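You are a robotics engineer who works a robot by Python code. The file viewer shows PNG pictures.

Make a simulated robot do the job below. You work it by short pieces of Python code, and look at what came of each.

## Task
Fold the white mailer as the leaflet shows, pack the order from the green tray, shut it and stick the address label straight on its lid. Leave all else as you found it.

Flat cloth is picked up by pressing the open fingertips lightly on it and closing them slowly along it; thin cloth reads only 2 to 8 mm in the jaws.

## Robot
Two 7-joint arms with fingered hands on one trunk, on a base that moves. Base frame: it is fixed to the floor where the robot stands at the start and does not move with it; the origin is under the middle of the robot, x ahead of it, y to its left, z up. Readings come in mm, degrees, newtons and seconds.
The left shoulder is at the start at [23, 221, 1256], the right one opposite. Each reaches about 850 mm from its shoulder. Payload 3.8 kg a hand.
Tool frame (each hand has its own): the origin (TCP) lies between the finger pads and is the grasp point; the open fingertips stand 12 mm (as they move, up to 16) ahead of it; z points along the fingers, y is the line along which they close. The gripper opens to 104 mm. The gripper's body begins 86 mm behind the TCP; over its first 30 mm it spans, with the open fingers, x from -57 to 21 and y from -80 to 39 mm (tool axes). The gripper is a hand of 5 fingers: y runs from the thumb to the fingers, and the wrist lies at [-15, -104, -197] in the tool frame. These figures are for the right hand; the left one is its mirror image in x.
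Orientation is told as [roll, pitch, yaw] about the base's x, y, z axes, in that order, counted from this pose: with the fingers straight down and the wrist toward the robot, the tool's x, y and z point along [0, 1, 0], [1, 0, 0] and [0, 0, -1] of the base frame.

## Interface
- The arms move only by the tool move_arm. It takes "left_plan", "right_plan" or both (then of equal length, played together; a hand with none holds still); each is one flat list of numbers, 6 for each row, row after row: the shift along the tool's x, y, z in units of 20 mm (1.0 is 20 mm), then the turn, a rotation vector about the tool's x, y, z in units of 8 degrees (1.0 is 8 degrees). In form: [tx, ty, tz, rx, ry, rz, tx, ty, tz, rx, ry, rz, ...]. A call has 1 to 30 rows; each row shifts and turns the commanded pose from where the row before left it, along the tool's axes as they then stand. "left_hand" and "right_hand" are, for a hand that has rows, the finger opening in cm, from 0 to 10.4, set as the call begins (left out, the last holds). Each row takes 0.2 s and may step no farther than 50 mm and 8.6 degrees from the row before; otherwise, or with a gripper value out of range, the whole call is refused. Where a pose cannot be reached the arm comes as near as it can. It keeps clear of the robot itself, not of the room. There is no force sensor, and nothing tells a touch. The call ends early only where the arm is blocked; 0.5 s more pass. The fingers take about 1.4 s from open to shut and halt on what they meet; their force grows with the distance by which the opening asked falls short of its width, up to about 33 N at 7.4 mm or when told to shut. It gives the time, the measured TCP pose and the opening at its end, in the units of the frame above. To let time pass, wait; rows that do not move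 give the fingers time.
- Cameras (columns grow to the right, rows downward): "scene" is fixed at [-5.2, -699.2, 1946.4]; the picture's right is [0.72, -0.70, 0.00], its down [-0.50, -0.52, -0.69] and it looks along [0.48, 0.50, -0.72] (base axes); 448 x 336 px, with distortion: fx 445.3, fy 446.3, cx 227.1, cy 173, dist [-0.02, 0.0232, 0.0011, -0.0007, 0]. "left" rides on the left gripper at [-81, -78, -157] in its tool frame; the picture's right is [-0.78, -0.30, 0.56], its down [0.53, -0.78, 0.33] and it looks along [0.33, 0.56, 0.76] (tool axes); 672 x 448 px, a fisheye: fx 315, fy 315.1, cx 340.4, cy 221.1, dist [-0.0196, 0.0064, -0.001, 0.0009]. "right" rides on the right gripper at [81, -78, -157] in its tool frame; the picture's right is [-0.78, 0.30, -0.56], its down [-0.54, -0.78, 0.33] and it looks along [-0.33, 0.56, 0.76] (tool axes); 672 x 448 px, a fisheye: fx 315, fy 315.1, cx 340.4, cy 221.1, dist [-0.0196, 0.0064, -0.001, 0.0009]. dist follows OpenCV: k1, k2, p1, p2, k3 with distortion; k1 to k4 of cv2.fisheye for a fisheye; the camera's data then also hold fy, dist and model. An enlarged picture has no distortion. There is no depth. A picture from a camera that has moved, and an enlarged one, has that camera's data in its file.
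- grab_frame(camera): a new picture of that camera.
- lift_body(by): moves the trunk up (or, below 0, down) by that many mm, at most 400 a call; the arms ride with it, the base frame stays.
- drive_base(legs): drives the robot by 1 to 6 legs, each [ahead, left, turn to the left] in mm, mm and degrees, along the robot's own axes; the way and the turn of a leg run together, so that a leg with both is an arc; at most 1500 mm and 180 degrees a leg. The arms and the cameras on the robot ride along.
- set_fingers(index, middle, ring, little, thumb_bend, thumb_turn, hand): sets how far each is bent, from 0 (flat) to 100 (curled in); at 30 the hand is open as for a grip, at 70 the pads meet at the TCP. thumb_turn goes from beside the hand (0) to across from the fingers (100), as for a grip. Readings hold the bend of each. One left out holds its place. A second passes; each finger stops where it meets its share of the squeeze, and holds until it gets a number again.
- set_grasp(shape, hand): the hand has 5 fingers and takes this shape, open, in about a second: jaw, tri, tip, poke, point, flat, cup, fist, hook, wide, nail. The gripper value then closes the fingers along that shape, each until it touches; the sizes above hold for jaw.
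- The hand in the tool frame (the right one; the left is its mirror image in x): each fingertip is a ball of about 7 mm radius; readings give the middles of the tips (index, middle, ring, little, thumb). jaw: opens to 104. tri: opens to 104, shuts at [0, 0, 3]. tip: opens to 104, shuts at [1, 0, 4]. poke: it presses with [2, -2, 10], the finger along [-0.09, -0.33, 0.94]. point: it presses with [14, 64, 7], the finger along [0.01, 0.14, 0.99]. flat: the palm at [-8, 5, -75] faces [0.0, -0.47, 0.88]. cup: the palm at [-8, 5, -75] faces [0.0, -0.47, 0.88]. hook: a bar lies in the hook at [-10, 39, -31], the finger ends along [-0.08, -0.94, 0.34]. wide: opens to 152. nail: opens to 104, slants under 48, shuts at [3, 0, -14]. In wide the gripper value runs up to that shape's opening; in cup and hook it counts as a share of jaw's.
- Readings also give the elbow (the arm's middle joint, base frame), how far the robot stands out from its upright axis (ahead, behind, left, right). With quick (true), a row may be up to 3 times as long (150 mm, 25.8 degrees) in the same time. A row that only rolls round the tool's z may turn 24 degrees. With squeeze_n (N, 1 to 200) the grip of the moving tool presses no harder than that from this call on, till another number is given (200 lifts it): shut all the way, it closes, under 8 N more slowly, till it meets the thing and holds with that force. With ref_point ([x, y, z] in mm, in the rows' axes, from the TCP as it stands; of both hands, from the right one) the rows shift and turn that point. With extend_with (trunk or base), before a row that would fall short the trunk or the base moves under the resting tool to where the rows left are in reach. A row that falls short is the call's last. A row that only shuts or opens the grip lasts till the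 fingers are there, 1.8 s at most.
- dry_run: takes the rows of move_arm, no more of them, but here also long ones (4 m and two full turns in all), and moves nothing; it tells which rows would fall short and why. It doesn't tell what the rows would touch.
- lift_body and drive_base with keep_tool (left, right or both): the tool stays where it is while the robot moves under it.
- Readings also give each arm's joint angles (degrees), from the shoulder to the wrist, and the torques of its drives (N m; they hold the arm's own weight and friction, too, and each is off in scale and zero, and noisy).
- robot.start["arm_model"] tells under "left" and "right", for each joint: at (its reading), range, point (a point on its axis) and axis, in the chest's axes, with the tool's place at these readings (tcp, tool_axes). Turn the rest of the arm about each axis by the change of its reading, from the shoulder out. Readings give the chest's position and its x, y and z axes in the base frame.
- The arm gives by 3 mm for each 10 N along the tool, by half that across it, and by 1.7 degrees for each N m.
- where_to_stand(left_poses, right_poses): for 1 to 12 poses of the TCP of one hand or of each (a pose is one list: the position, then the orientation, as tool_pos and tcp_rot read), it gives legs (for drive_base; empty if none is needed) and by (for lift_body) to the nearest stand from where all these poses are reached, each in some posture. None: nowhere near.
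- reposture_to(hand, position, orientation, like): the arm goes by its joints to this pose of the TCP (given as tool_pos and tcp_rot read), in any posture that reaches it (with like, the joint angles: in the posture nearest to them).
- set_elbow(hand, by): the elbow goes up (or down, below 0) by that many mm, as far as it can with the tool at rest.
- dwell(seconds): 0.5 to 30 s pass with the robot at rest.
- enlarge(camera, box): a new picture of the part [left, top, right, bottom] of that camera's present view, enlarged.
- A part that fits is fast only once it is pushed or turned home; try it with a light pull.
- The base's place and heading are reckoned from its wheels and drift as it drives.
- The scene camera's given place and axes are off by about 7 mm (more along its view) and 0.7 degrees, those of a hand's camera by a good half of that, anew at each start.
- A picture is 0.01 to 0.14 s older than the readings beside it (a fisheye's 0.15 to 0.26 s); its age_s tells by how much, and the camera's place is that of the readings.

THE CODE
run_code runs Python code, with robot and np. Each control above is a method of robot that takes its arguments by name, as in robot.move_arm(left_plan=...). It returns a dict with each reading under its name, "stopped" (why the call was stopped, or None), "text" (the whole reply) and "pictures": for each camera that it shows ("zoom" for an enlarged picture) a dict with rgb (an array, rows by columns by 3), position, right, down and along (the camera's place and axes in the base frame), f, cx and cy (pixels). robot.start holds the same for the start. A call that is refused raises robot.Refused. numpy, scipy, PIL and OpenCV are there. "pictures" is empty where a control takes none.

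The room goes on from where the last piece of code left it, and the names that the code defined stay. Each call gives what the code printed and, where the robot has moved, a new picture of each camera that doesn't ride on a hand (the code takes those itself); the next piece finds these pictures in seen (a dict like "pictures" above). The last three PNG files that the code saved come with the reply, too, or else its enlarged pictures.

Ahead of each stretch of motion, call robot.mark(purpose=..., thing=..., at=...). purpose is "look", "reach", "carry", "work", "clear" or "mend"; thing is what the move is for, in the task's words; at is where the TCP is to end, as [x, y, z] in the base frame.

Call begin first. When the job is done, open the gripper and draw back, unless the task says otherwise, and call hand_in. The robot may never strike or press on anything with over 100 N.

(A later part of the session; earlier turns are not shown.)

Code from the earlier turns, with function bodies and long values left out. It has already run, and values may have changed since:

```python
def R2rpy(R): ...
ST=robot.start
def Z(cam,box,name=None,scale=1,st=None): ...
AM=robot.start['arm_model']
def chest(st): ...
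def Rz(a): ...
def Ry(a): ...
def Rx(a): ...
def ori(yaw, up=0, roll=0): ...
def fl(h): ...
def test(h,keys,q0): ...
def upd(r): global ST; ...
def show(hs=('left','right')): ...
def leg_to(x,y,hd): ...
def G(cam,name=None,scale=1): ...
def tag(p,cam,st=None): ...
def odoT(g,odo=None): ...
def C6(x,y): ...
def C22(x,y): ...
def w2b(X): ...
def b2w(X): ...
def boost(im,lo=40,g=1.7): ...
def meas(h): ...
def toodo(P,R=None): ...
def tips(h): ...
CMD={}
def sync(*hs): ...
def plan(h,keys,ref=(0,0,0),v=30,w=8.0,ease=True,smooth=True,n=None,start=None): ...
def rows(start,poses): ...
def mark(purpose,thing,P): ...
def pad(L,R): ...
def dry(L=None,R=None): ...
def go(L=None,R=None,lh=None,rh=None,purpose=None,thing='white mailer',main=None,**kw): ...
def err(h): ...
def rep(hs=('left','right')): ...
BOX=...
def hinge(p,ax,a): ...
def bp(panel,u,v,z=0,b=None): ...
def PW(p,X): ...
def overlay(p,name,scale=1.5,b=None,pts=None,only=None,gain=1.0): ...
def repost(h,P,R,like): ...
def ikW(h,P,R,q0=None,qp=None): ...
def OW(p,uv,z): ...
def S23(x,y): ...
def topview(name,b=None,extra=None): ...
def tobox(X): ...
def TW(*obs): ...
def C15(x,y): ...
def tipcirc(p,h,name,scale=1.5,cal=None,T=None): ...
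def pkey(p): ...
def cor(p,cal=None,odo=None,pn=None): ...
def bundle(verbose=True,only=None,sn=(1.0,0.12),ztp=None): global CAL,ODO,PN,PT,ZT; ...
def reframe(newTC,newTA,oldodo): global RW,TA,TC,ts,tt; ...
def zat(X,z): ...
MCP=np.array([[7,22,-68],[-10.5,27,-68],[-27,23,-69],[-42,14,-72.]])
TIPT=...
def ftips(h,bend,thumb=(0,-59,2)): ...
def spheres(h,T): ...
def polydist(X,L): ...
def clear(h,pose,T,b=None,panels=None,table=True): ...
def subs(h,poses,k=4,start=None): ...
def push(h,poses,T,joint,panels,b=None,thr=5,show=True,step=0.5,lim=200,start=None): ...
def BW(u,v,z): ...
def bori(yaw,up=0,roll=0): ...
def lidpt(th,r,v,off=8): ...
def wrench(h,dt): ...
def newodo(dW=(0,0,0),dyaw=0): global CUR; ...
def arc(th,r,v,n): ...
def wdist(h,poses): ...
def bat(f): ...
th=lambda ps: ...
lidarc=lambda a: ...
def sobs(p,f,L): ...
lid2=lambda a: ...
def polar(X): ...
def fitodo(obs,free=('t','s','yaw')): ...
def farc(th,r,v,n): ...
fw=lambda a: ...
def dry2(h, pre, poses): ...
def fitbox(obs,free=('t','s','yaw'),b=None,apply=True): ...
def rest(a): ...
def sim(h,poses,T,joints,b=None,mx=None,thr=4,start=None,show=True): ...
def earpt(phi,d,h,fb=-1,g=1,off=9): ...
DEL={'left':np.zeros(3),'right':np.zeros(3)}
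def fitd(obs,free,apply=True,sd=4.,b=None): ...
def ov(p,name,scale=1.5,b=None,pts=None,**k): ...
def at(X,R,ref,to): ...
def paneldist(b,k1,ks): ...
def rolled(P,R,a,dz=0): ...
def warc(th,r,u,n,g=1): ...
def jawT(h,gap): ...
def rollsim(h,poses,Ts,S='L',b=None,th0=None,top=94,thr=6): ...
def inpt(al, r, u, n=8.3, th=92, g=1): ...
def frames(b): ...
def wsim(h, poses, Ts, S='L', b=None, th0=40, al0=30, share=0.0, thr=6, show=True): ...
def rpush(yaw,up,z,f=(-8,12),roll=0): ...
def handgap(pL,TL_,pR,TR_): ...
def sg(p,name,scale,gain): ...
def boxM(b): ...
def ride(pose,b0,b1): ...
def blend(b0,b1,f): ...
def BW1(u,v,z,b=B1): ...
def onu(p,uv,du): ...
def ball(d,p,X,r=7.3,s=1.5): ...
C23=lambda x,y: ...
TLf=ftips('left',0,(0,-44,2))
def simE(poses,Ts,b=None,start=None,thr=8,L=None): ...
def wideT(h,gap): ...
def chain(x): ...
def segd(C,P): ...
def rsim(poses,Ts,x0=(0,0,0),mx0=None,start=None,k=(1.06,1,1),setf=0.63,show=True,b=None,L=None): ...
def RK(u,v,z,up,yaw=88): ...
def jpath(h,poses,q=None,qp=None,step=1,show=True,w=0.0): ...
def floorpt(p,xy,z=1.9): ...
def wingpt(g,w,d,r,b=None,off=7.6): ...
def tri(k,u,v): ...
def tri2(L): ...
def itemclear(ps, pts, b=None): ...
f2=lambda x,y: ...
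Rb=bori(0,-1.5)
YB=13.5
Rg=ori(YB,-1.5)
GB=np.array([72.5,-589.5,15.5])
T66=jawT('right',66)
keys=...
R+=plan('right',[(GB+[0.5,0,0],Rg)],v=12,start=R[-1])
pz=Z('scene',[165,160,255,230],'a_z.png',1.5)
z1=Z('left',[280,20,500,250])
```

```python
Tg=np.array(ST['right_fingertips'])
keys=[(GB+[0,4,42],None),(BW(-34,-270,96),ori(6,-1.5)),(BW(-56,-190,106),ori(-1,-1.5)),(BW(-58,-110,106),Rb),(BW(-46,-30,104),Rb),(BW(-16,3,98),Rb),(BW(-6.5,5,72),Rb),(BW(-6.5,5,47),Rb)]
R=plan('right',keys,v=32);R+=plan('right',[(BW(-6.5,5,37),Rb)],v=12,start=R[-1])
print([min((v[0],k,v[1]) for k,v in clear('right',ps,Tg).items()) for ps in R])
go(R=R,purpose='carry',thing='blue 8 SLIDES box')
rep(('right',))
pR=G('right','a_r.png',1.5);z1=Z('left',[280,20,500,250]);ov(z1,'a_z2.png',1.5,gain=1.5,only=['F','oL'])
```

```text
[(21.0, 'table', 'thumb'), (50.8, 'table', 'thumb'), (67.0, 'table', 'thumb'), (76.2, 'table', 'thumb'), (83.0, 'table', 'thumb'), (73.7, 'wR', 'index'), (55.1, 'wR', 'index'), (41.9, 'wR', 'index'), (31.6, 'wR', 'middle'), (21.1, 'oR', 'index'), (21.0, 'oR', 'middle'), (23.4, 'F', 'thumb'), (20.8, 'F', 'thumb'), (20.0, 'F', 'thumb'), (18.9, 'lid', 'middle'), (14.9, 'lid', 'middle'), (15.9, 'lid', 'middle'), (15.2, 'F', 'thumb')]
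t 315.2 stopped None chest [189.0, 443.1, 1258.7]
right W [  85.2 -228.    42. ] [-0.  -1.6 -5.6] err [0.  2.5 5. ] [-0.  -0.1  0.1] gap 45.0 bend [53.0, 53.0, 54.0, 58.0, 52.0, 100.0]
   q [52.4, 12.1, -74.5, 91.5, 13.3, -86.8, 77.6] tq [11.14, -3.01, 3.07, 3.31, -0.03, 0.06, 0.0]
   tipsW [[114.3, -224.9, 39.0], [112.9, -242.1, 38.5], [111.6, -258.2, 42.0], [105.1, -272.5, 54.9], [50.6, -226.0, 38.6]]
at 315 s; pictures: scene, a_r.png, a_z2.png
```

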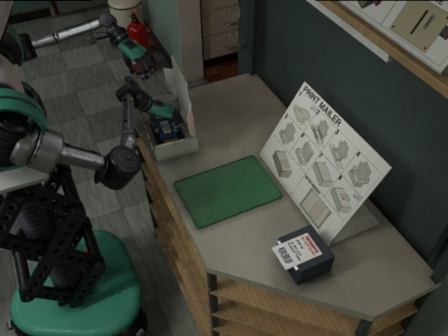

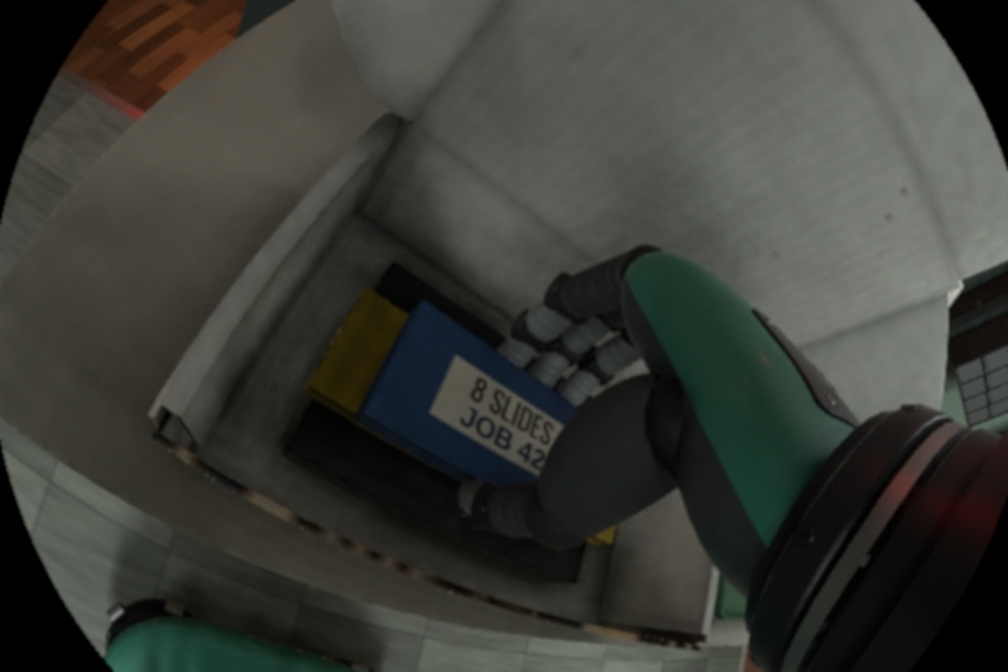

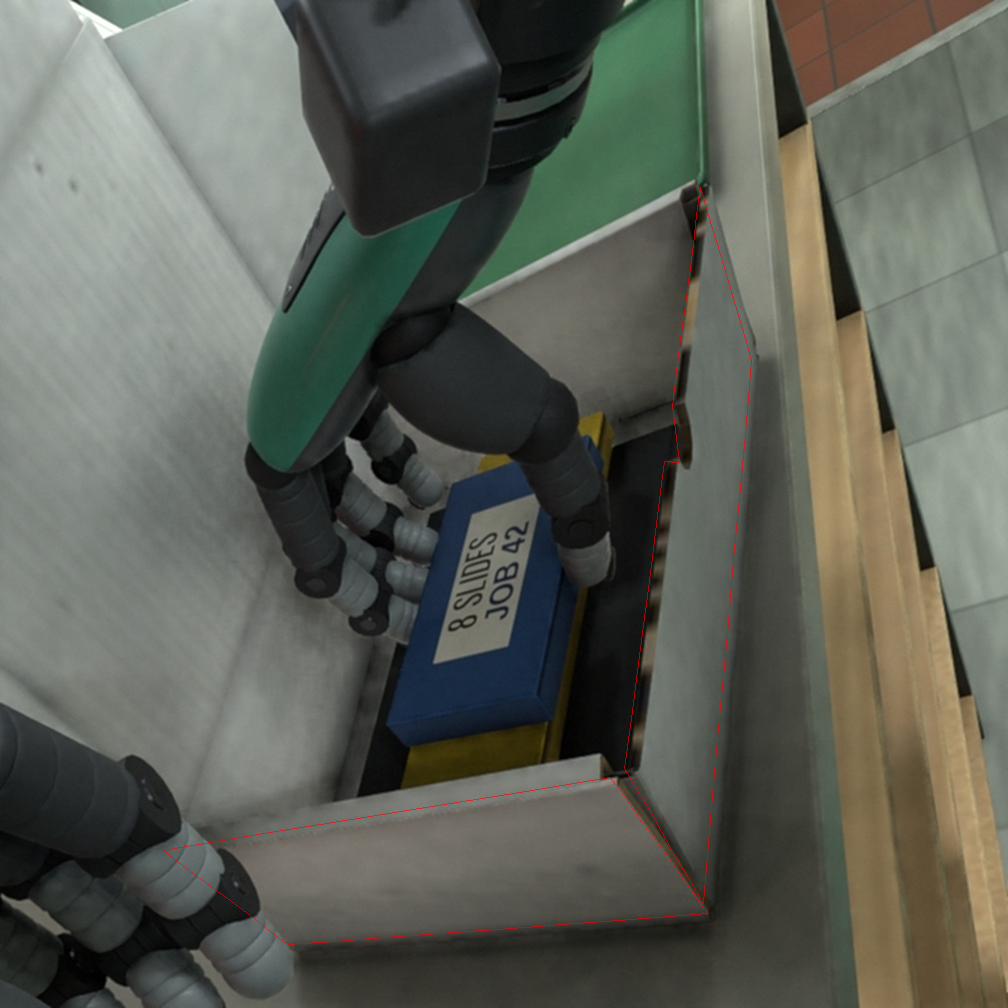

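```python
go(R=[(BW(-6.5,5,35),Rb)],purpose='carry',thing='blue 8 SLIDES box');print(meas('right')[0],ST['right_joint torques'])
mark('clear','blue 8 SLIDES box',CMD['right'][0])
go(R=[CMD['right']],rh=6.6)
rep()
pR=G('right','a_r.png',1.5);z1=Z('left',[280,20,500,250]);ov(z1,'a_z2.png',1.5,gain=1.5,only=['F','oL'])
```

```text
[  85.2 -228.4   41.5] [9.58, -0.71, 1.82, 2.37, 0.14, -0.3, 0.01]
t 316.9 stopped None chest [192.2, 444.1, 1258.2]
left W [ 68.4 -19.3 130. ] [ -0.1 -10.2 -63.9] err [-0.1  0.8 -1.2] [-0.   0.1 -0. ] gap 34.6 bend [58.0, 58.0, 58.0, 58.0, 56.0, 100.0]
   q [19.9, 54.2, -11.7, 99.6, 93.1, -71.8, -51.1] tq [10.61, 8.05, 6.52, 2.91, 0.6, 0.82, 0.02]
   tipsW [[73.5, -42.9, 130.6], [88.5, -35.9, 130.5], [104.0, -27.6, 134.6], [115.9, -20.6, 146.2], [58.2, 2.2, 123.7]]
right W [  85.6 -230.5   35.1] [-0.1 -1.3 -5.7] err [0.5 0.  0.1] [-0.1  0.2 -0. ] gap 65.3 bend [45.0, 45.0, 44.0, 44.0, 46.0, 100.0]
   q [51.9, 12.5, -74.8, 91.5, 13.0, -86.3, 77.8] tq [14.33, -2.91, 5.16, 5.17, -0.79, 0.02, 0.06]
   tipsW [[126.0, -229.3, 31.9], [124.2, -245.1, 31.6], [123.7, -262.6, 35.9], [123.1, -277.8, 49.2], [43.9, -226.5, 31.2]]
at 317 s; pictures: scene, a_r.png, a_z2.png
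```

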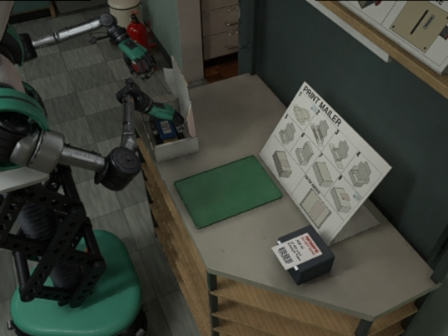

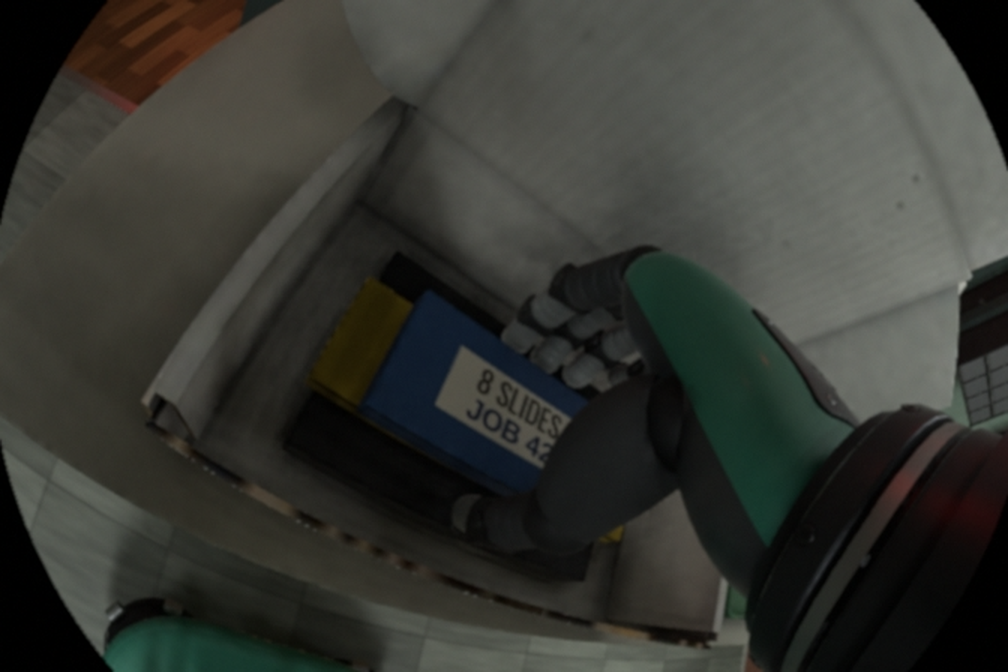

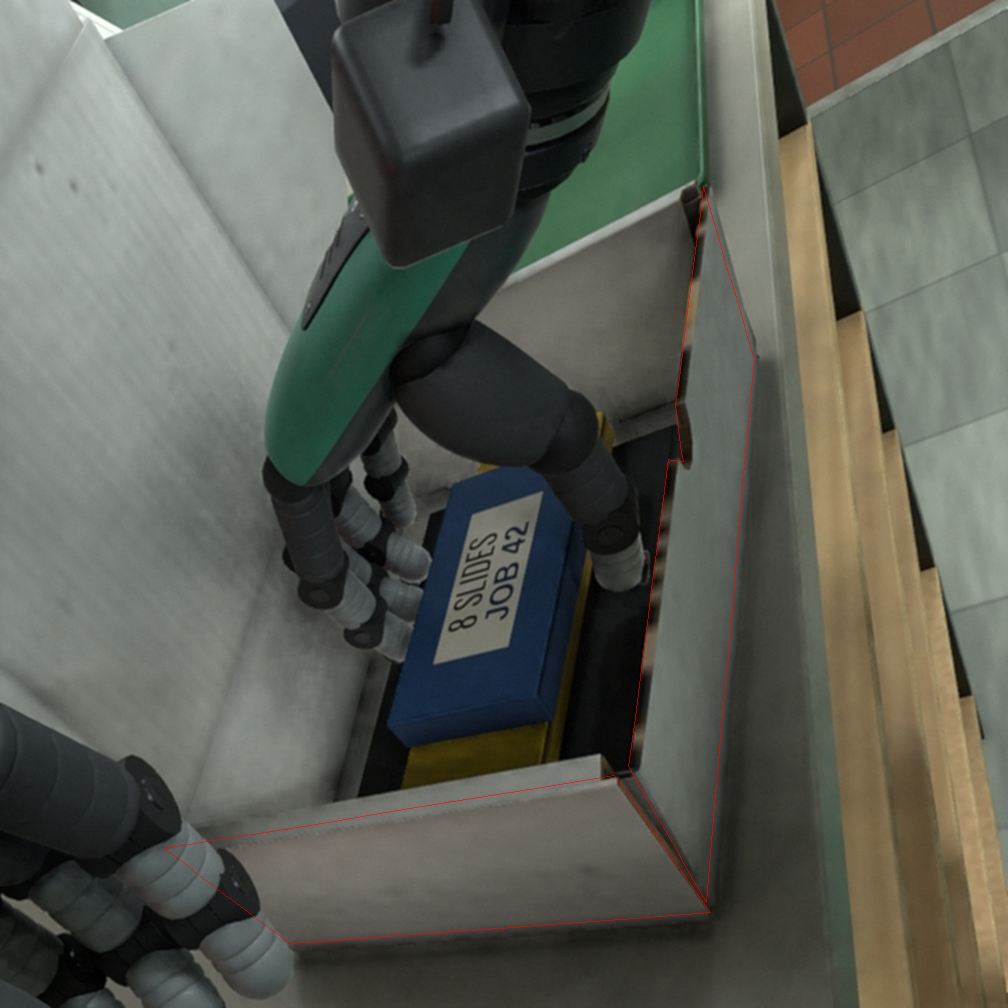

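```python
mark('reach','white mailer lid wing',CMD['left'][0])
upd(robot.set_grasp(shape='point',hand='left'))
rep(('left',));TPL=np.array(ST['left_fingertips']);print(TPL)
print(AM['left']['range'],AM['right']['range']);print(MCP,TIPT)
pL=G('left');ov(pL,'a_l.png',1.5,gain=1.3,pts=tips('left'))
```

```text
t 318.5 stopped None chest [192.1, 444.2, 1258.2]
left W [ 68.3 -19.3 129.9] [  0.1 -10.3 -63.9] err [-0.2  0.8 -1.3] [-0.  -0.1  0. ] gap 0.0 bend [26.0, 99.0, 96.0, 96.0, 98.0, 60.0]
   q [19.9, 54.2, -11.7, 99.6, 93.1, -71.8, -51.1] tq [10.03, 8.08, 6.36, 2.78, 0.57, 0.83, 0.0]
   tipsW [[85.3, -84.5, 144.1], [69.3, 0.9, 183.0], [81.2, 10.8, 183.7], [92.1, 16.4, 188.7], [64.6, -52.8, 162.0]]
[[-13.4  67.5  -2.2]
 [  9.9  -7.9 -55.4]
 [ 25.  -11.4 -56.7]
 [ 37.2 -10.7 -61.6]
 [-18.   33.7 -26.5]]
[[-66.0, 170.0], [-23.0, 147.0], [-147.0, 147.0], [2.0, 144.0], [-164.0, 164.0], [-115.0, 115.0], [-172.0, 172.0]] [[-66.0, 170.0], [-23.0, 147.0], [-147.0, 147.0], [2.0, 144.0], [-164.0, 164.0], [-115.0, 115.0], [-172.0, 172.0]]
[[  7.   22.  -68. ]
 [-10.5  27.  -68. ]
 [-27.   23.  -69. ]
 [-42.   14.  -72. ]] {0: [[11.1, 95.6, -24.3], [-10.8, 106.1, -20.1], [-32.2, 98.1, -23.6], [-54.9, 74, -34]], 12: [[9.8, 82, -10], [-10.4, 88.5, -6.5], [-30.1, 85, -11.5], [-52.5, 67, -27]], 30: [[6, 58.5, 3], [-11, 59, 4], [-28, 59, 0], [-43.5, 57, -19]], 70: [[6, 7, 4], [-11, 7, 4], [-27, 8, 0], [-42, 10, -12]]}
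at 319 s; pictures: scene, a_l.png
```

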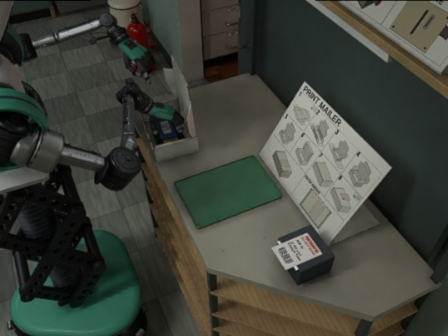

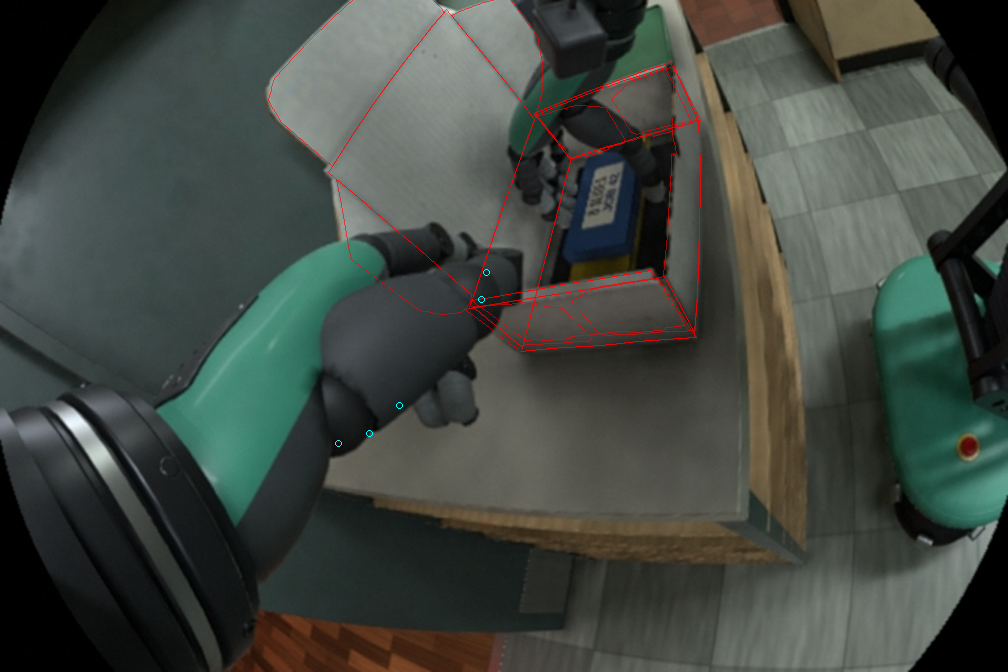

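```python
TPR=TPL*[-1,1,1];TP={'left':TPL,'right':TPR};IX={'left':TPL[0],'right':TPR[0]}
def lidb(phi,b=None,**k):
    b=dict(b or BOX);b['lid']=180-b['B']-phi;b.update(k);return b
PH0=180-BOX['B']-BOX['lid'];print(PH0)
def wpath(g,w0,r=92,d0=47):
    out=[]
    for phi,w in [(PH0,w0),(PH0-1.5,w0+8),(PH0-3,48),(PH0-5,60),(PH0-7,72),(PH0-9,84),(PH0-12,93),(70,96),(60,96),(50,96),(40,96),(31,96)]:
        d=d0-7.3*np.radians(w-w0);out.append((phi,w,wingpt(g,w,d,r,lidb(phi))))
    return out
for g,h,S in((1,'left','L'),(-1,'right','R')):
    P=wpath(g,BOX['w'+S]);print([tobox(x[2]).round().tolist() for x in P])
    for yaw in (60,70,80):
      for up in (-15,-30):
        Rr=bori(-g*yaw,up);o=[]
        for i in (0,6,11):
            phi,w,X=P[i];ps=(X-Rr@IX[h],Rr);q,e1,e2,el=ikW(h,*ps);c=clear(h,ps,TP[h],lidb(phi,wL=w,wR=w))
            o.append((q.round().astype(int).tolist(),round(e1),int(wdist(h,[ps])[0]),{k:(v[0],v[1]) for k,v in c.items() if v[0]<8}))
        print(h,yaw,up);[print('   ',x) for x in o]
```

```text
86.70721023268297
[[51.0, 150.0, 162.0], [43.0, 146.0, 161.0], [34.0, 141.0, 159.0], [26.0, 133.0, 157.0], [19.0, 125.0, 155.0], [15.0, 117.0, 152.0], [10.0, 111.0, 149.0], [4.0, 109.0, 144.0], [-7.0, 109.0, 131.0], [-17.0, 109.0, 116.0], [-23.0, 109.0, 100.0], [-26.0, 109.0, 85.0]]
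left 60 -15
    ([40, 48, -27, 80, 98, -72, -59], 0, 513, {'wL': (-0.5, 'index')})
    ([30, 53, -25, 95, 97, -65, -53], 0, 464, {'wL': (-0.5, 'index')})
    ([18, 55, -23, 98, 98, -58, -59], 0, 452, {'wL': (-0.5, 'index'), 'oL': (5.2, 'index'), 'pL': (4.6, 'index'), 'iL': (7.1, 'index')})
left 60 -30
    ([32, 44, -18, 75, 109, -69, -73], 0, 528, {'wL': (-0.5, 'index')})
    ([19, 46, -14, 90, 108, -62, -69], 0, 481, {'wL': (-0.5, 'index')})
    ([9, 44, -11, 91, 108, -60, -78], 0, 479, {'wL': (-0.5, 'index'), 'oL': (5.2, 'index'), 'pL': (4.6, 'index'), 'iL': (7.1, 'index')})
left 70 -15
    ([49, 42, -30, 67, 100, -82, -71], 0, 550, {'wL': (-0.5, 'index')})
    ([38, 47, -28, 84, 101, -75, -64], 0, 501, {'wL': (-0.5, 'index')})
    ([26, 50, -26, 88, 101, -69, -70], 0, 487, {'wL': (-0.5, 'index'), 'oL': (5.2, 'index'), 'pL': (4.6, 'index'), 'iL': (7.1, 'index')})
left 70 -30
    ([43, 39, -23, 59, 110, -82, -83], 0, 568, {'wL': (-0.5, 'index')})
    ([30, 43, -20, 78, 111, -74, -77], 0, 521, {'wL': (-0.5, 'index')})
    ([20, 42, -18, 79, 111, -72, -85], 0, 516, {'wL': (-0.5, 'index'), 'oL': (5.2, 'index'), 'pL': (4.6, 'index'), 'iL': (7.1, 'index')})
left 80 -15
    ([59, 36, -34, 51, 99, -92, -83], 0, 586, {'wL': (-0.5, 'index')})
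    ([46, 42, -31, 72, 101, -85, -74], 0, 536, {'wL': (-0.5, 'index')})
    ([35, 45, -30, 78, 102, -80, -79], 0, 521, {'wL': (-0.5, 'index'), 'oL': (5.2, 'index'), 'pL': (4.6, 'index'), 'iL': (7.1, 'index')})
left 80 -30
    ([58, 31, -28, 36, 107, -95, -95], 0, 607, {'wL': (-0.5, 'index')})
    ([41, 37, -25, 63, 111, -87, -85], 0, 559, {'wL': (-0.5, 'index')})
    ([31, 39, -23, 66, 111, -83, -92], 0, 552, {'wL': (-0.5, 'index'), 'oL': (5.2, 'index'), 'pL': (4.6, 'index'), 'iL': (7.1, 'index')})
[[49.0, -149.0, 162.0], [41.0, -145.0, 160.0], [34.0, -141.0, 159.0], [26.0, -134.0, 157.0], [19.0, -125.0, 155.0], [14.0, -117.0, 152.0], [10.0, -111.0, 149.0], [4.0, -109.0, 144.0], [-8.0, -109.0, 131.0], [-17.0, -109.0, 116.0], [-23.0, -109.0, 100.0], [-27.0, -109.0, 85.0]]
right 60 -15
    ([21, 42, -15, 108, 73, -65, -30], 0, 413, {'wR': (-0.5, 'index')})
    ([21, 49, -25, 117, 70, -56, -19], 0, 378, {'wR': (-0.5, 'index')})
    ([19, 59, -39, 119, 68, -38, -16], 0, 369, {'wR': (-0.5, 'index'), 'oR': (5.4, 'index'), 'pR': (4.3, 'index'), 'iR': (6.9, 'index')})
right 60 -30
    ([65, 71, -85, 106, -36, 17, 105], 0, 421, {'wR': (-0.5, 'index')})
    ([80, 70, -106, 114, -12, 5, 84], 0, 387, {'wR': (-0.5, 'index')})
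    ([48, 69, -83, 114, -9, 4, 68], 0, 391, {'wR': (-0.5, 'index'), 'oR': (5.4, 'index'), 'pR': (4.3, 'index'), 'iR': (6.9, 'index')})
right 70 -15
    ([26, 34, -11, 99, 77, -76, -44], 0, 449, {'wR': (-0.5, 'index')})
    ([21, 38, -17, 108, 75, -69, -37], 0, 412, {'wR': (-0.5, 'index')})
    ([11, 42, -20, 111, 75, -59, -41], 0, 401, {'wR': (-0.5, 'index'), 'oR': (5.4, 'index'), 'pR': (4.3, 'index'), 'iR': (6.9, 'index')})
right 70 -30
    ([59, 66, -75, 96, -35, 33, 99], 0, 461, {'wR': (-0.5, 'index')})
    ([62, 67, -83, 105, -36, 23, 100], 0, 425, {'wR': (-0.5, 'index')})
    ([50, 66, -81, 105, -27, 19, 83], 0, 425, {'wR': (-0.5, 'index'), 'oR': (5.4, 'index'), 'pR': (4.3, 'index'), 'iR': (6.9, 'index')})
right 80 -15
    ([33, 29, -11, 89, 79, -86, -56], 0, 486, {'wR': (-0.5, 'index')})
    ([27, 31, -15, 99, 78, -80, -50], 0, 449, {'wR': (-0.5, 'index')})
    ([16, 33, -16, 102, 78, -72, -54], 0, 436, {'wR': (-0.5, 'index'), 'oR': (5.4, 'index'), 'pR': (4.3, 'index'), 'iR': (6.9, 'index')})
right 80 -30
    ([26, 21, 1, 84, 84, -85, -68], 0, 501, {'wR': (-0.5, 'index')})
    ([61, 61, -78, 95, -35, 38, 95], 0, 465, {'wR': (-0.5, 'index')})
    ([52, 61, -78, 96, -31, 34, 84], 0, 461, {'wR': (-0.5, 'index'), 'oR': (5.4, 'index'), 'pR': (4.3, 'index'), 'iR': (6.9, 'index')})
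at 319 s; pictures: none, as the robot has not moved
```

```python
IX={'right':np.array([11.1,95.6,-24.3]),'left':np.array([-11.1,95.6,-24.3])}
T66=np.array(ST['right_fingertips'])
TFR=T66.copy();TFR[0]=IX['right'];TFL=TPL.copy();TFL[0]=IX['left']
RW_={'left':bori(-72,0),'right':bori(72,0)}
cL=wpath(1,BOX['wL'])[0][2];cR_=wpath(-1,BOX['wR'])[0][2]
preL=BW(tobox(cL)[0]+11,tobox(cL)[1]+16,cL[2]+2);preR=BW(tobox(cR_)[0]+11,tobox(cR_)[1]-16,cR_[2]+2)
tc=lambda h,X,R_:X-R_@IX[h]
print(tobox(tc('right',preR,RW_['right'])),tobox(tc('left',preL,RW_['left'])),tobox(CMD['left'][0]))
keysR=[(BW(-7,5,72),None),(BW(-11,3,96),None),(BW(-38,-30,108),bori(4,-1)),(BW(-60,-100,116),bori(16,0)),(BW(-56,-180,124),bori(36,0)),(BW(-20,-245,134),bori(58,0)),(tc('right',preR,RW_['right']),RW_['right'])]
R=plan('right',keysR,v=32,w=7.5)
keysL=[(BW(-10,255,136),bori(-66,-4)),(tc('left',preL,RW_['left']),RW_['left'])]
L=plan('left',keysL,v=14);L=[CMD['left']]*(len(R)-len(L))+L
for a,ps in zip(L,R): print(tobox(ps[0]).round(),min((v[0],k,v[1]) for k,v in clear('right',ps,T66).items()),min((v[0],k,v[1]) for k,v in clear('left',a,TPL).items()))
print(min((v[0],k,v[1]) for k,v in clear('right',R[-1],TFR).items()),min((v[0],k,v[1]) for k,v in clear('left',L[-1],TFL).items()))
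dry(L,R)
for h,g,S in (('left',1,'L'),('right',-1,'R')):
    P=wpath(g,BOX['w'+S])
    for i in (0,3,6,9,11):
        phi,w,X=P[i];ps=(tc(h,X,RW_[h]),RW_[h]);q,e1,e2,el=ikW(h,*ps);c=clear(h,ps,TFL if g>0 else TFR,lidb(phi,wL=w,wR=w))
        print(h,q.round().astype(int).tolist(),round(e1),int(wdist(h,[ps])[0]),{k:v for k,v in c.items() if v[0]<12})
```

```text
[  40.2 -258.4  139.3] [ 42.3 259.2 139.4] [-43.8 212.7 131.2]
[-7.  5. 52.] (11.2, 'lid', 'middle') (50.4, 'wL', 'index')
[-8.  5. 82.] (10.6, 'lid', 'middle') (50.4, 'wL', 'index')
[-21.  -7. 103.] (21.9, 'lid', 'middle') (50.4, 'wL', 'index')
[-38. -30. 108.] (23.9, 'F', 'thumb') (50.4, 'wL', 'index')
[-51. -58. 112.] (30.0, 'F', 'thumb') (50.4, 'wL', 'index')
[-59. -87. 115.] (34.2, 'pR', 'ring') (50.4, 'wL', 'index')
[ -59. -116.  118.] (31.2, 'oR', 'middle') (47.7, 'wL', 'index')
[ -58. -145.  120.] (24.4, 'wR', 'ring') (43.8, 'wL', 'index')
[ -56. -173.  123.] (21.5, 'wR', 'ring') (41.0, 'wL', 'index')
[ -52. -197.  126.] (26.8, 'wR', 'ring') (37.8, 'wL', 'index')
[ -41. -220.  130.] (29.0, 'wR', 'middle') (31.3, 'wL', 'index')
[ -26. -239.  133.] (33.6, 'wR', 'middle') (25.2, 'wL', 'index')
[  -6. -251.  136.] (36.9, 'wR', 'middle') (22.2, 'wL', 'index')
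[  24. -257.  138.] (41.2, 'wR', 'index') (23.4, 'wL', 'index')
[  40. -258.  139.] (44.4, 'wR', 'index') (25.8, 'wL', 'index')
(16.4, 'wR', 'index') (16.1, 'wL', 'index')
dry 15 rows: every row is in reach
left fingertips at the last pose, as now bent (base frame): [[811.0, 482.0, 992.0], [843.0, 553.0, 1045.0], [858.0, 554.0, 1046.0], [871.0, 553.0, 1052.0], [810.0, 515.0, 1017.0]]
right fingertips at the last pose, as now bent (base frame): [[637.0, 109.0, 986.0], [650.0, 97.0, 986.0], [663.0, 87.0, 990.0], [675.0, 78.0, 1002.0], [587.0, 45.0, 987.0]]
left [55, 44, -37, 68, 90, -87, -68] 0 549 {'wL': (-0.5, 'index', [234, 151, -8])}
left [49, 48, -35, 78, 91, -85, -63] 0 520 {'wL': (-0.5, 'index', [234, 147, -8])}
left [45, 49, -35, 85, 91, -82, -59] 0 498 {'wL': (-0.5, 'index', [234, 143, -8])}
left [37, 53, -33, 90, 91, -78, -60] 0 480 {'wL': (-0.5, 'index', [234, 143, -8])}
left [34, 53, -34, 90, 91, -74, -62] 0 480 {'wL': (-0.5, 'index', [234, 143, -8]), 'eFL': (8.3, 'index', [-154, 165, 4]), 'oL': (5.2, 'index', [-26, 199, 7]), 'pL': (4.6, 'index', [-26, 194, -13]), 'iL': (7.1, 'index', [-26, 179, -1])}
right [34, 40, -20, 98, 73, -85, -39] 0 452 {'wR': (-0.5, 'index', [234, -151, -8])}
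right [31, 41, -21, 104, 73, -83, -35] 0 430 {'wR': (-0.5, 'index', [234, -148, -8])}
right [30, 42, -25, 108, 71, -80, -31] 0 415 {'wR': (-0.5, 'index', [234, -143, -8])}
right [24, 46, -27, 112, 71, -73, -31] 0 398 {'wR': (-0.5, 'index', [234, -143, -8])}
right [21, 47, -29, 112, 70, -68, -32] 0 399 {'wR': (-0.5, 'index', [234, -143, -8]), 'eFR': (8.0, 'index', [-154, -165, 4]), 'oR': (5.4, 'index', [-26, -199, 8]), 'pR': (4.3, 'index', [-26, -195, -12]), 'iR': (6.9, 'index', [-26, -180, -2])}
at 319 s; pictures: scene
```

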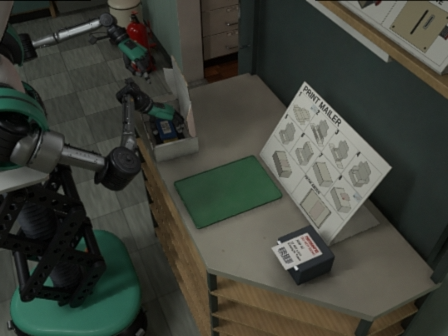

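```python
go(L,R,purpose='reach',thing='white mailer lid wings',main='right',squeeze_n=200)
upd(robot.set_fingers(index=0,hand='right'))
upd(robot.set_fingers(index=0,thumb_bend=45,thumb_turn=100,hand='left'))
rep();print(ST['left_fingertips'],ST['right_fingertips'])
pL=G('left');ov(pL,'a_l.png',1.5,gain=1.3,pts=tips('left')[:1]);pR=G('right');ov(pR,'a_r.png',1.5,gain=1.3,pts=tips('right')[:1])
z2=Z('scene',[110,40,230,180]);ov(z2,'a_z3.png',2,gain=1.5,pts=[tips('left')[0],tips('right')[0]])
```

```text
t 324.6 stopped None chest [192.0, 444.0, 1258.5]
left W [154.6  18.5 138.2] [  0.2   0.2 -77.7] err [-4.   0.8 -1.2] [ 0.2 -0.2 -0. ] gap 118.7 bend [4.0, 100.0, 100.0, 100.0, 46.0, 99.0]
   q [54.6, 39.3, -29.0, 62.1, 83.5, -91.9, -71.5] tq [16.22, 5.01, 5.1, 3.92, 0.57, 0.51, 0.03]
   tipsW [[162.8, -73.2, 155.9], [163.0, 27.5, 196.1], [177.1, 33.0, 201.5], [188.5, 35.7, 205.8], [146.3, 58.1, 135.7]]
right W [ 106.3 -496.2  141. ] [-0.1 -0.2 66.4] err [0.6 1.  1.7] [ 0.1 -0.2  0.1] gap 125.4 bend [0.0, 45.0, 44.0, 44.0, 48.0, 99.0]
   q [57.2, 58.4, -55.6, 95.1, 95.2, -64.6, -39.6] tq [13.9, 4.11, 6.84, 2.51, 0.36, 0.45, 0.09]
   tipsW [[133.3, -403.2, 166.3], [132.0, -464.1, 136.8], [148.5, -469.9, 141.0], [163.3, -473.6, 153.4], [90.1, -534.0, 137.8]]
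[[-11.6, 91.3, -18.0], [10.3, -7.2, -57.8], [25.3, -9.6, -63.2], [37.0, -9.8, -67.4], [0.3, -40.4, 2.7]] [[12.4, 96.2, -25.0], [-10.7, 39.7, 4.4], [-28.2, 41.0, 0.2], [-43.2, 43.6, -12.2], [-0.3, -41.1, 3.1]]
at 325 s; pictures: scene, a_l.png, a_r.png, a_z3.png
```

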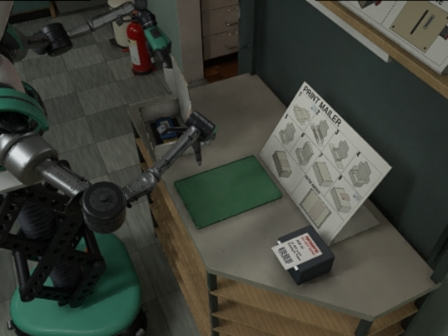

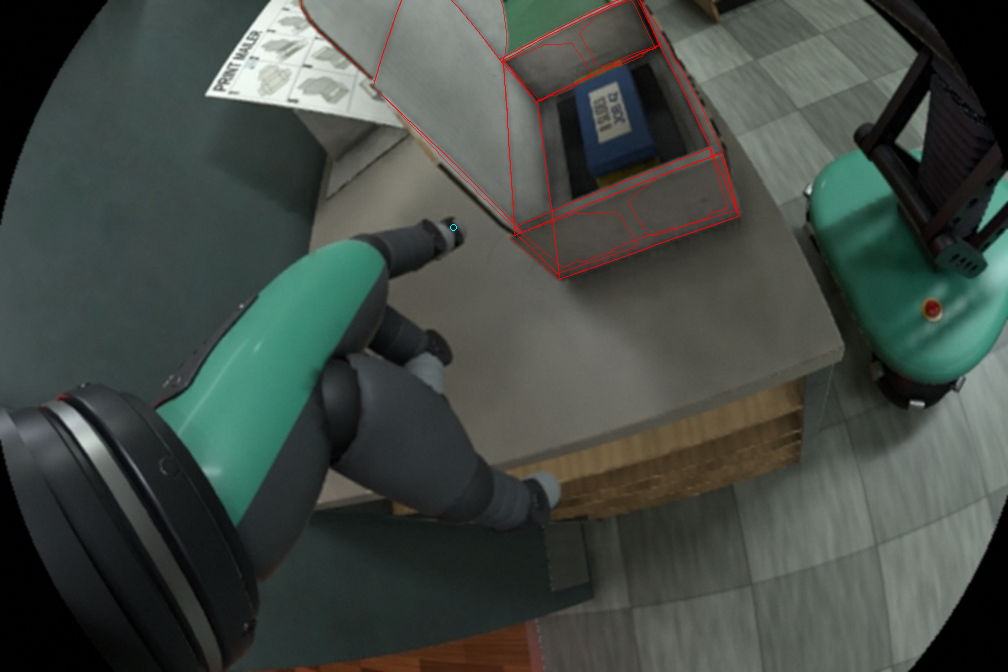

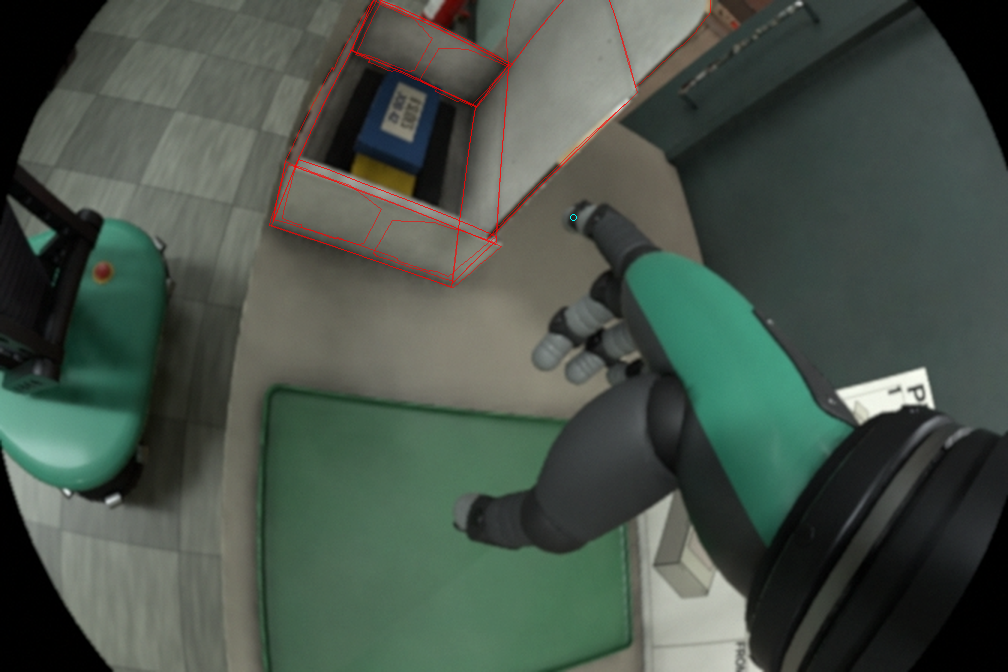

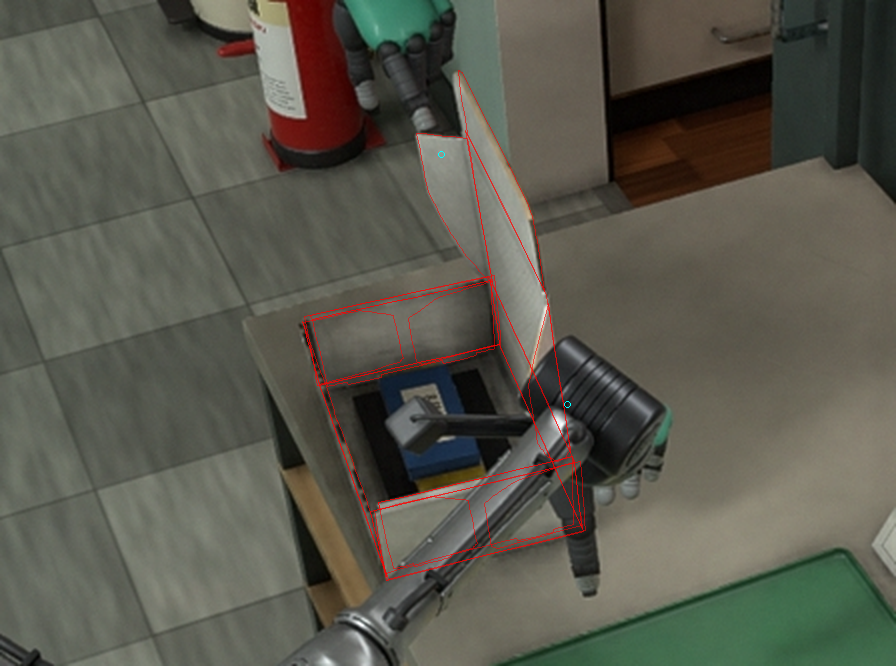

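```python
print(TLf)
IX['right']=np.array(ST['right_fingertips'][0]);IX['left']=np.array([-11.6,93.,-20.5])
OFF={'left':np.array([2.,0,0]),'right':np.zeros(3)}
PLw=wpath(1,BOX['wL']);PRw=wpath(-1,BOX['wR'])
def wkeys(h,P,idx): return [(P[i][2]+OFF[h]-DEL[h],RW_[h]) for i in idx]
L=plan('left',wkeys('left',PLw,[0,1,2,3]),ref=IX['left'],v=7,n=9);R=plan('right',wkeys('right',PRw,[0,1,2,3]),ref=IX['right'],v=7,n=9);print(len(L),len(R))
go(L,R,purpose='work',thing='white mailer lid wings',main='right')
rep();print(ST['left_fingertips'][0],ST['right_fingertips'][0],tobox(tips('left')[0]),tobox(tips('right')[0]),tobox(PLw[3][2]))
b1=lidb(PLw[3][0],wL=60,wR=60)
def look3(b,zb=[110,40,230,180]):
    global pL,pR,z2
    pL=G('left');ov(pL,'a_l.png',1.5,b=b,gain=1.3,pts=tips('left')[:1]+DEL['left']);pR=G('right');ov(pR,'a_r.png',1.5,b=b,gain=1.3,pts=tips('right')[:1]+DEL['right'])
    z2=Z('scene',zb);ov(z2,'a_z3.png',2,b=b,gain=1.5,pts=[tips('left')[0],tips('right')[0]])
look3(b1)
```

```text
[[-11.1  95.6 -24.3]
 [ 10.8 106.1 -20.1]
 [ 32.2  98.1 -23.6]
 [ 54.9  74.  -34. ]
 [ -0.  -44.    2. ]]
9 9
t 326.9 stopped None chest [192.0, 443.7, 1258.5]
left W [122.8 -13.7 132.5] [  0.2   0.  -77.6] err [-1.5  0.2 -1.8] [ 0.  -0.2  0.1] gap 128.2 bend [0.0, 100.0, 100.0, 100.0, 58.0, 98.0]
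   q [45.9, 42.8, -26.9, 77.3, 84.9, -89.3, -63.4] tq [14.97, 4.67, 5.64, 2.82, 0.5, 0.44, -0.01]
   tipsW [[134.5, -113.1, 161.0], [131.1, -4.5, 190.4], [145.2, 1.1, 195.8], [156.6, 3.8, 200.0], [114.4, 25.8, 129.8]]
right W [  75.7 -465.   132.1] [-0.1 -0.2 66.3] err [-0.5 -0.4 -1.1] [ 0.1 -0.2 -0. ] gap 129.6 bend [0.0, 45.0, 44.0, 44.0, 48.0, 99.0]
   q [54.8, 60.1, -56.6, 103.8, 91.3, -61.2, -32.2] tq [13.31, 3.37, 7.05, 2.9, 0.51, 0.41, 0.08]
   tipsW [[106.5, -368.9, 162.4], [101.5, -432.9, 127.9], [118.0, -438.8, 132.1], [132.7, -442.4, 144.5], [59.5, -502.8, 128.9]]
[-9.9, 99.6, -28.5] [10.3, 100.5, -29.9] [ 31.1 126.7 161. ] [  28.4 -130.6  162.4] [ 25.8 133.3 157. ]
at 328 s; pictures: scene, a_l.png, a_r.png, a_z3.png
```

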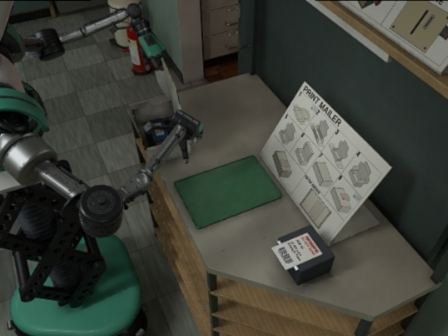

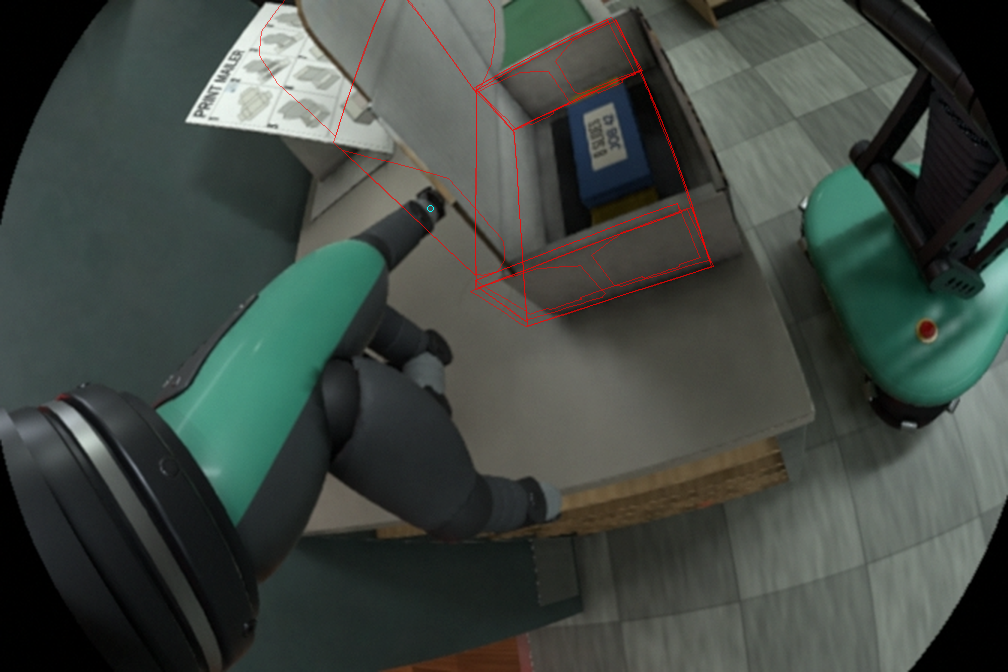

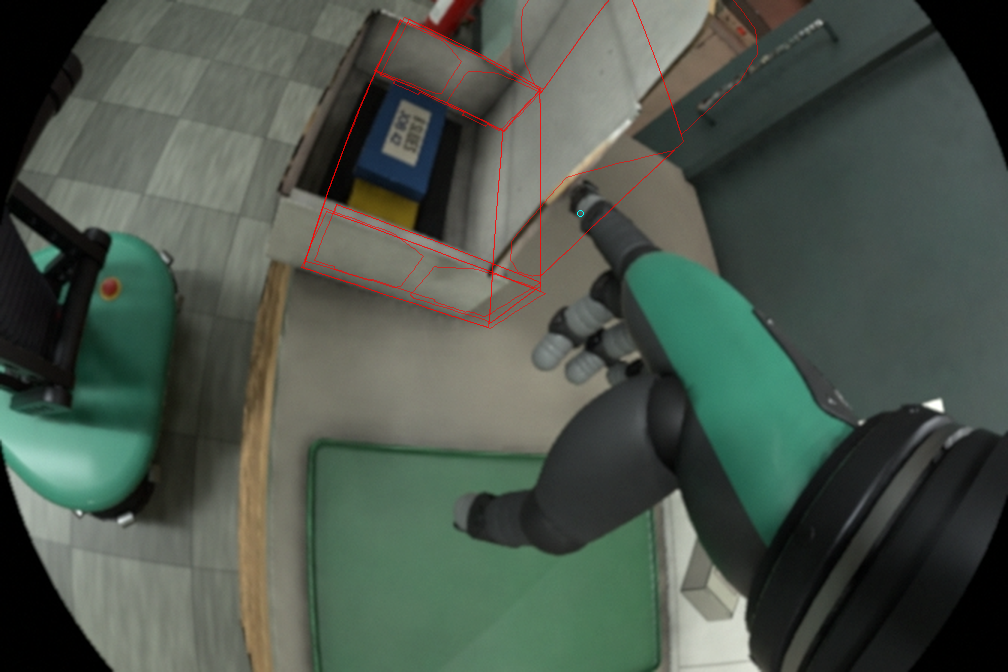

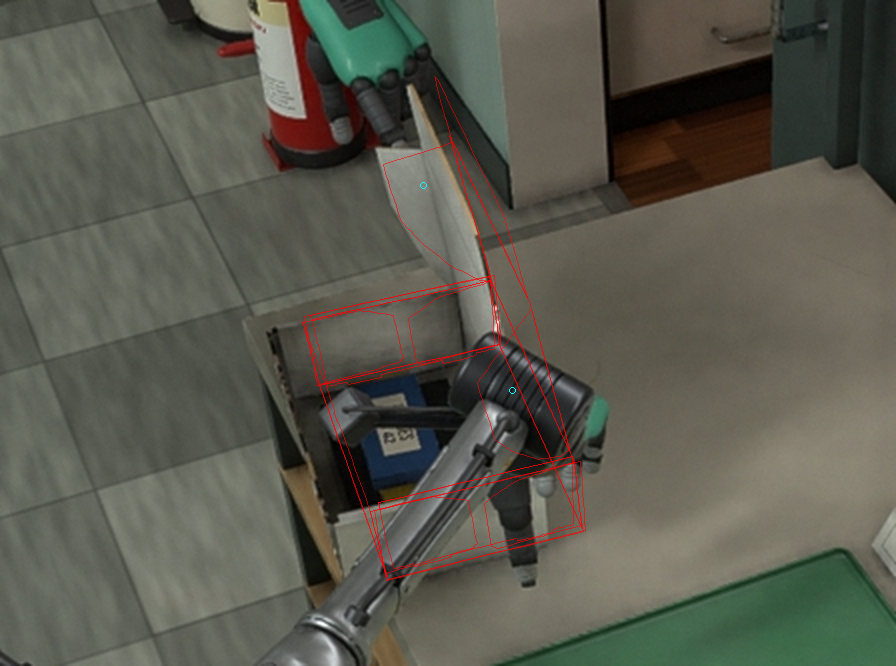

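```python
r=robot.grab_frame(camera='right');print([k for k in r if 'finger' in k or 'bend' in k]);print(r.get('right_fingertips'),r.get('left_fingertips'))
zl=Z('left',[220,0,520,260]);sg(zl,'a_l.png',1.5,1.4);zr=Z('right',[160,0,460,260]);sg(zr,'a_r.png',1.5,1.4);z2=Z('scene',[110,45,210,170]);sg(z2,'a_z3.png',2.3,1.5)
```

```text
[]
None None
at 328 s; pictures: a_l.png, a_r.png, a_z3.png
```

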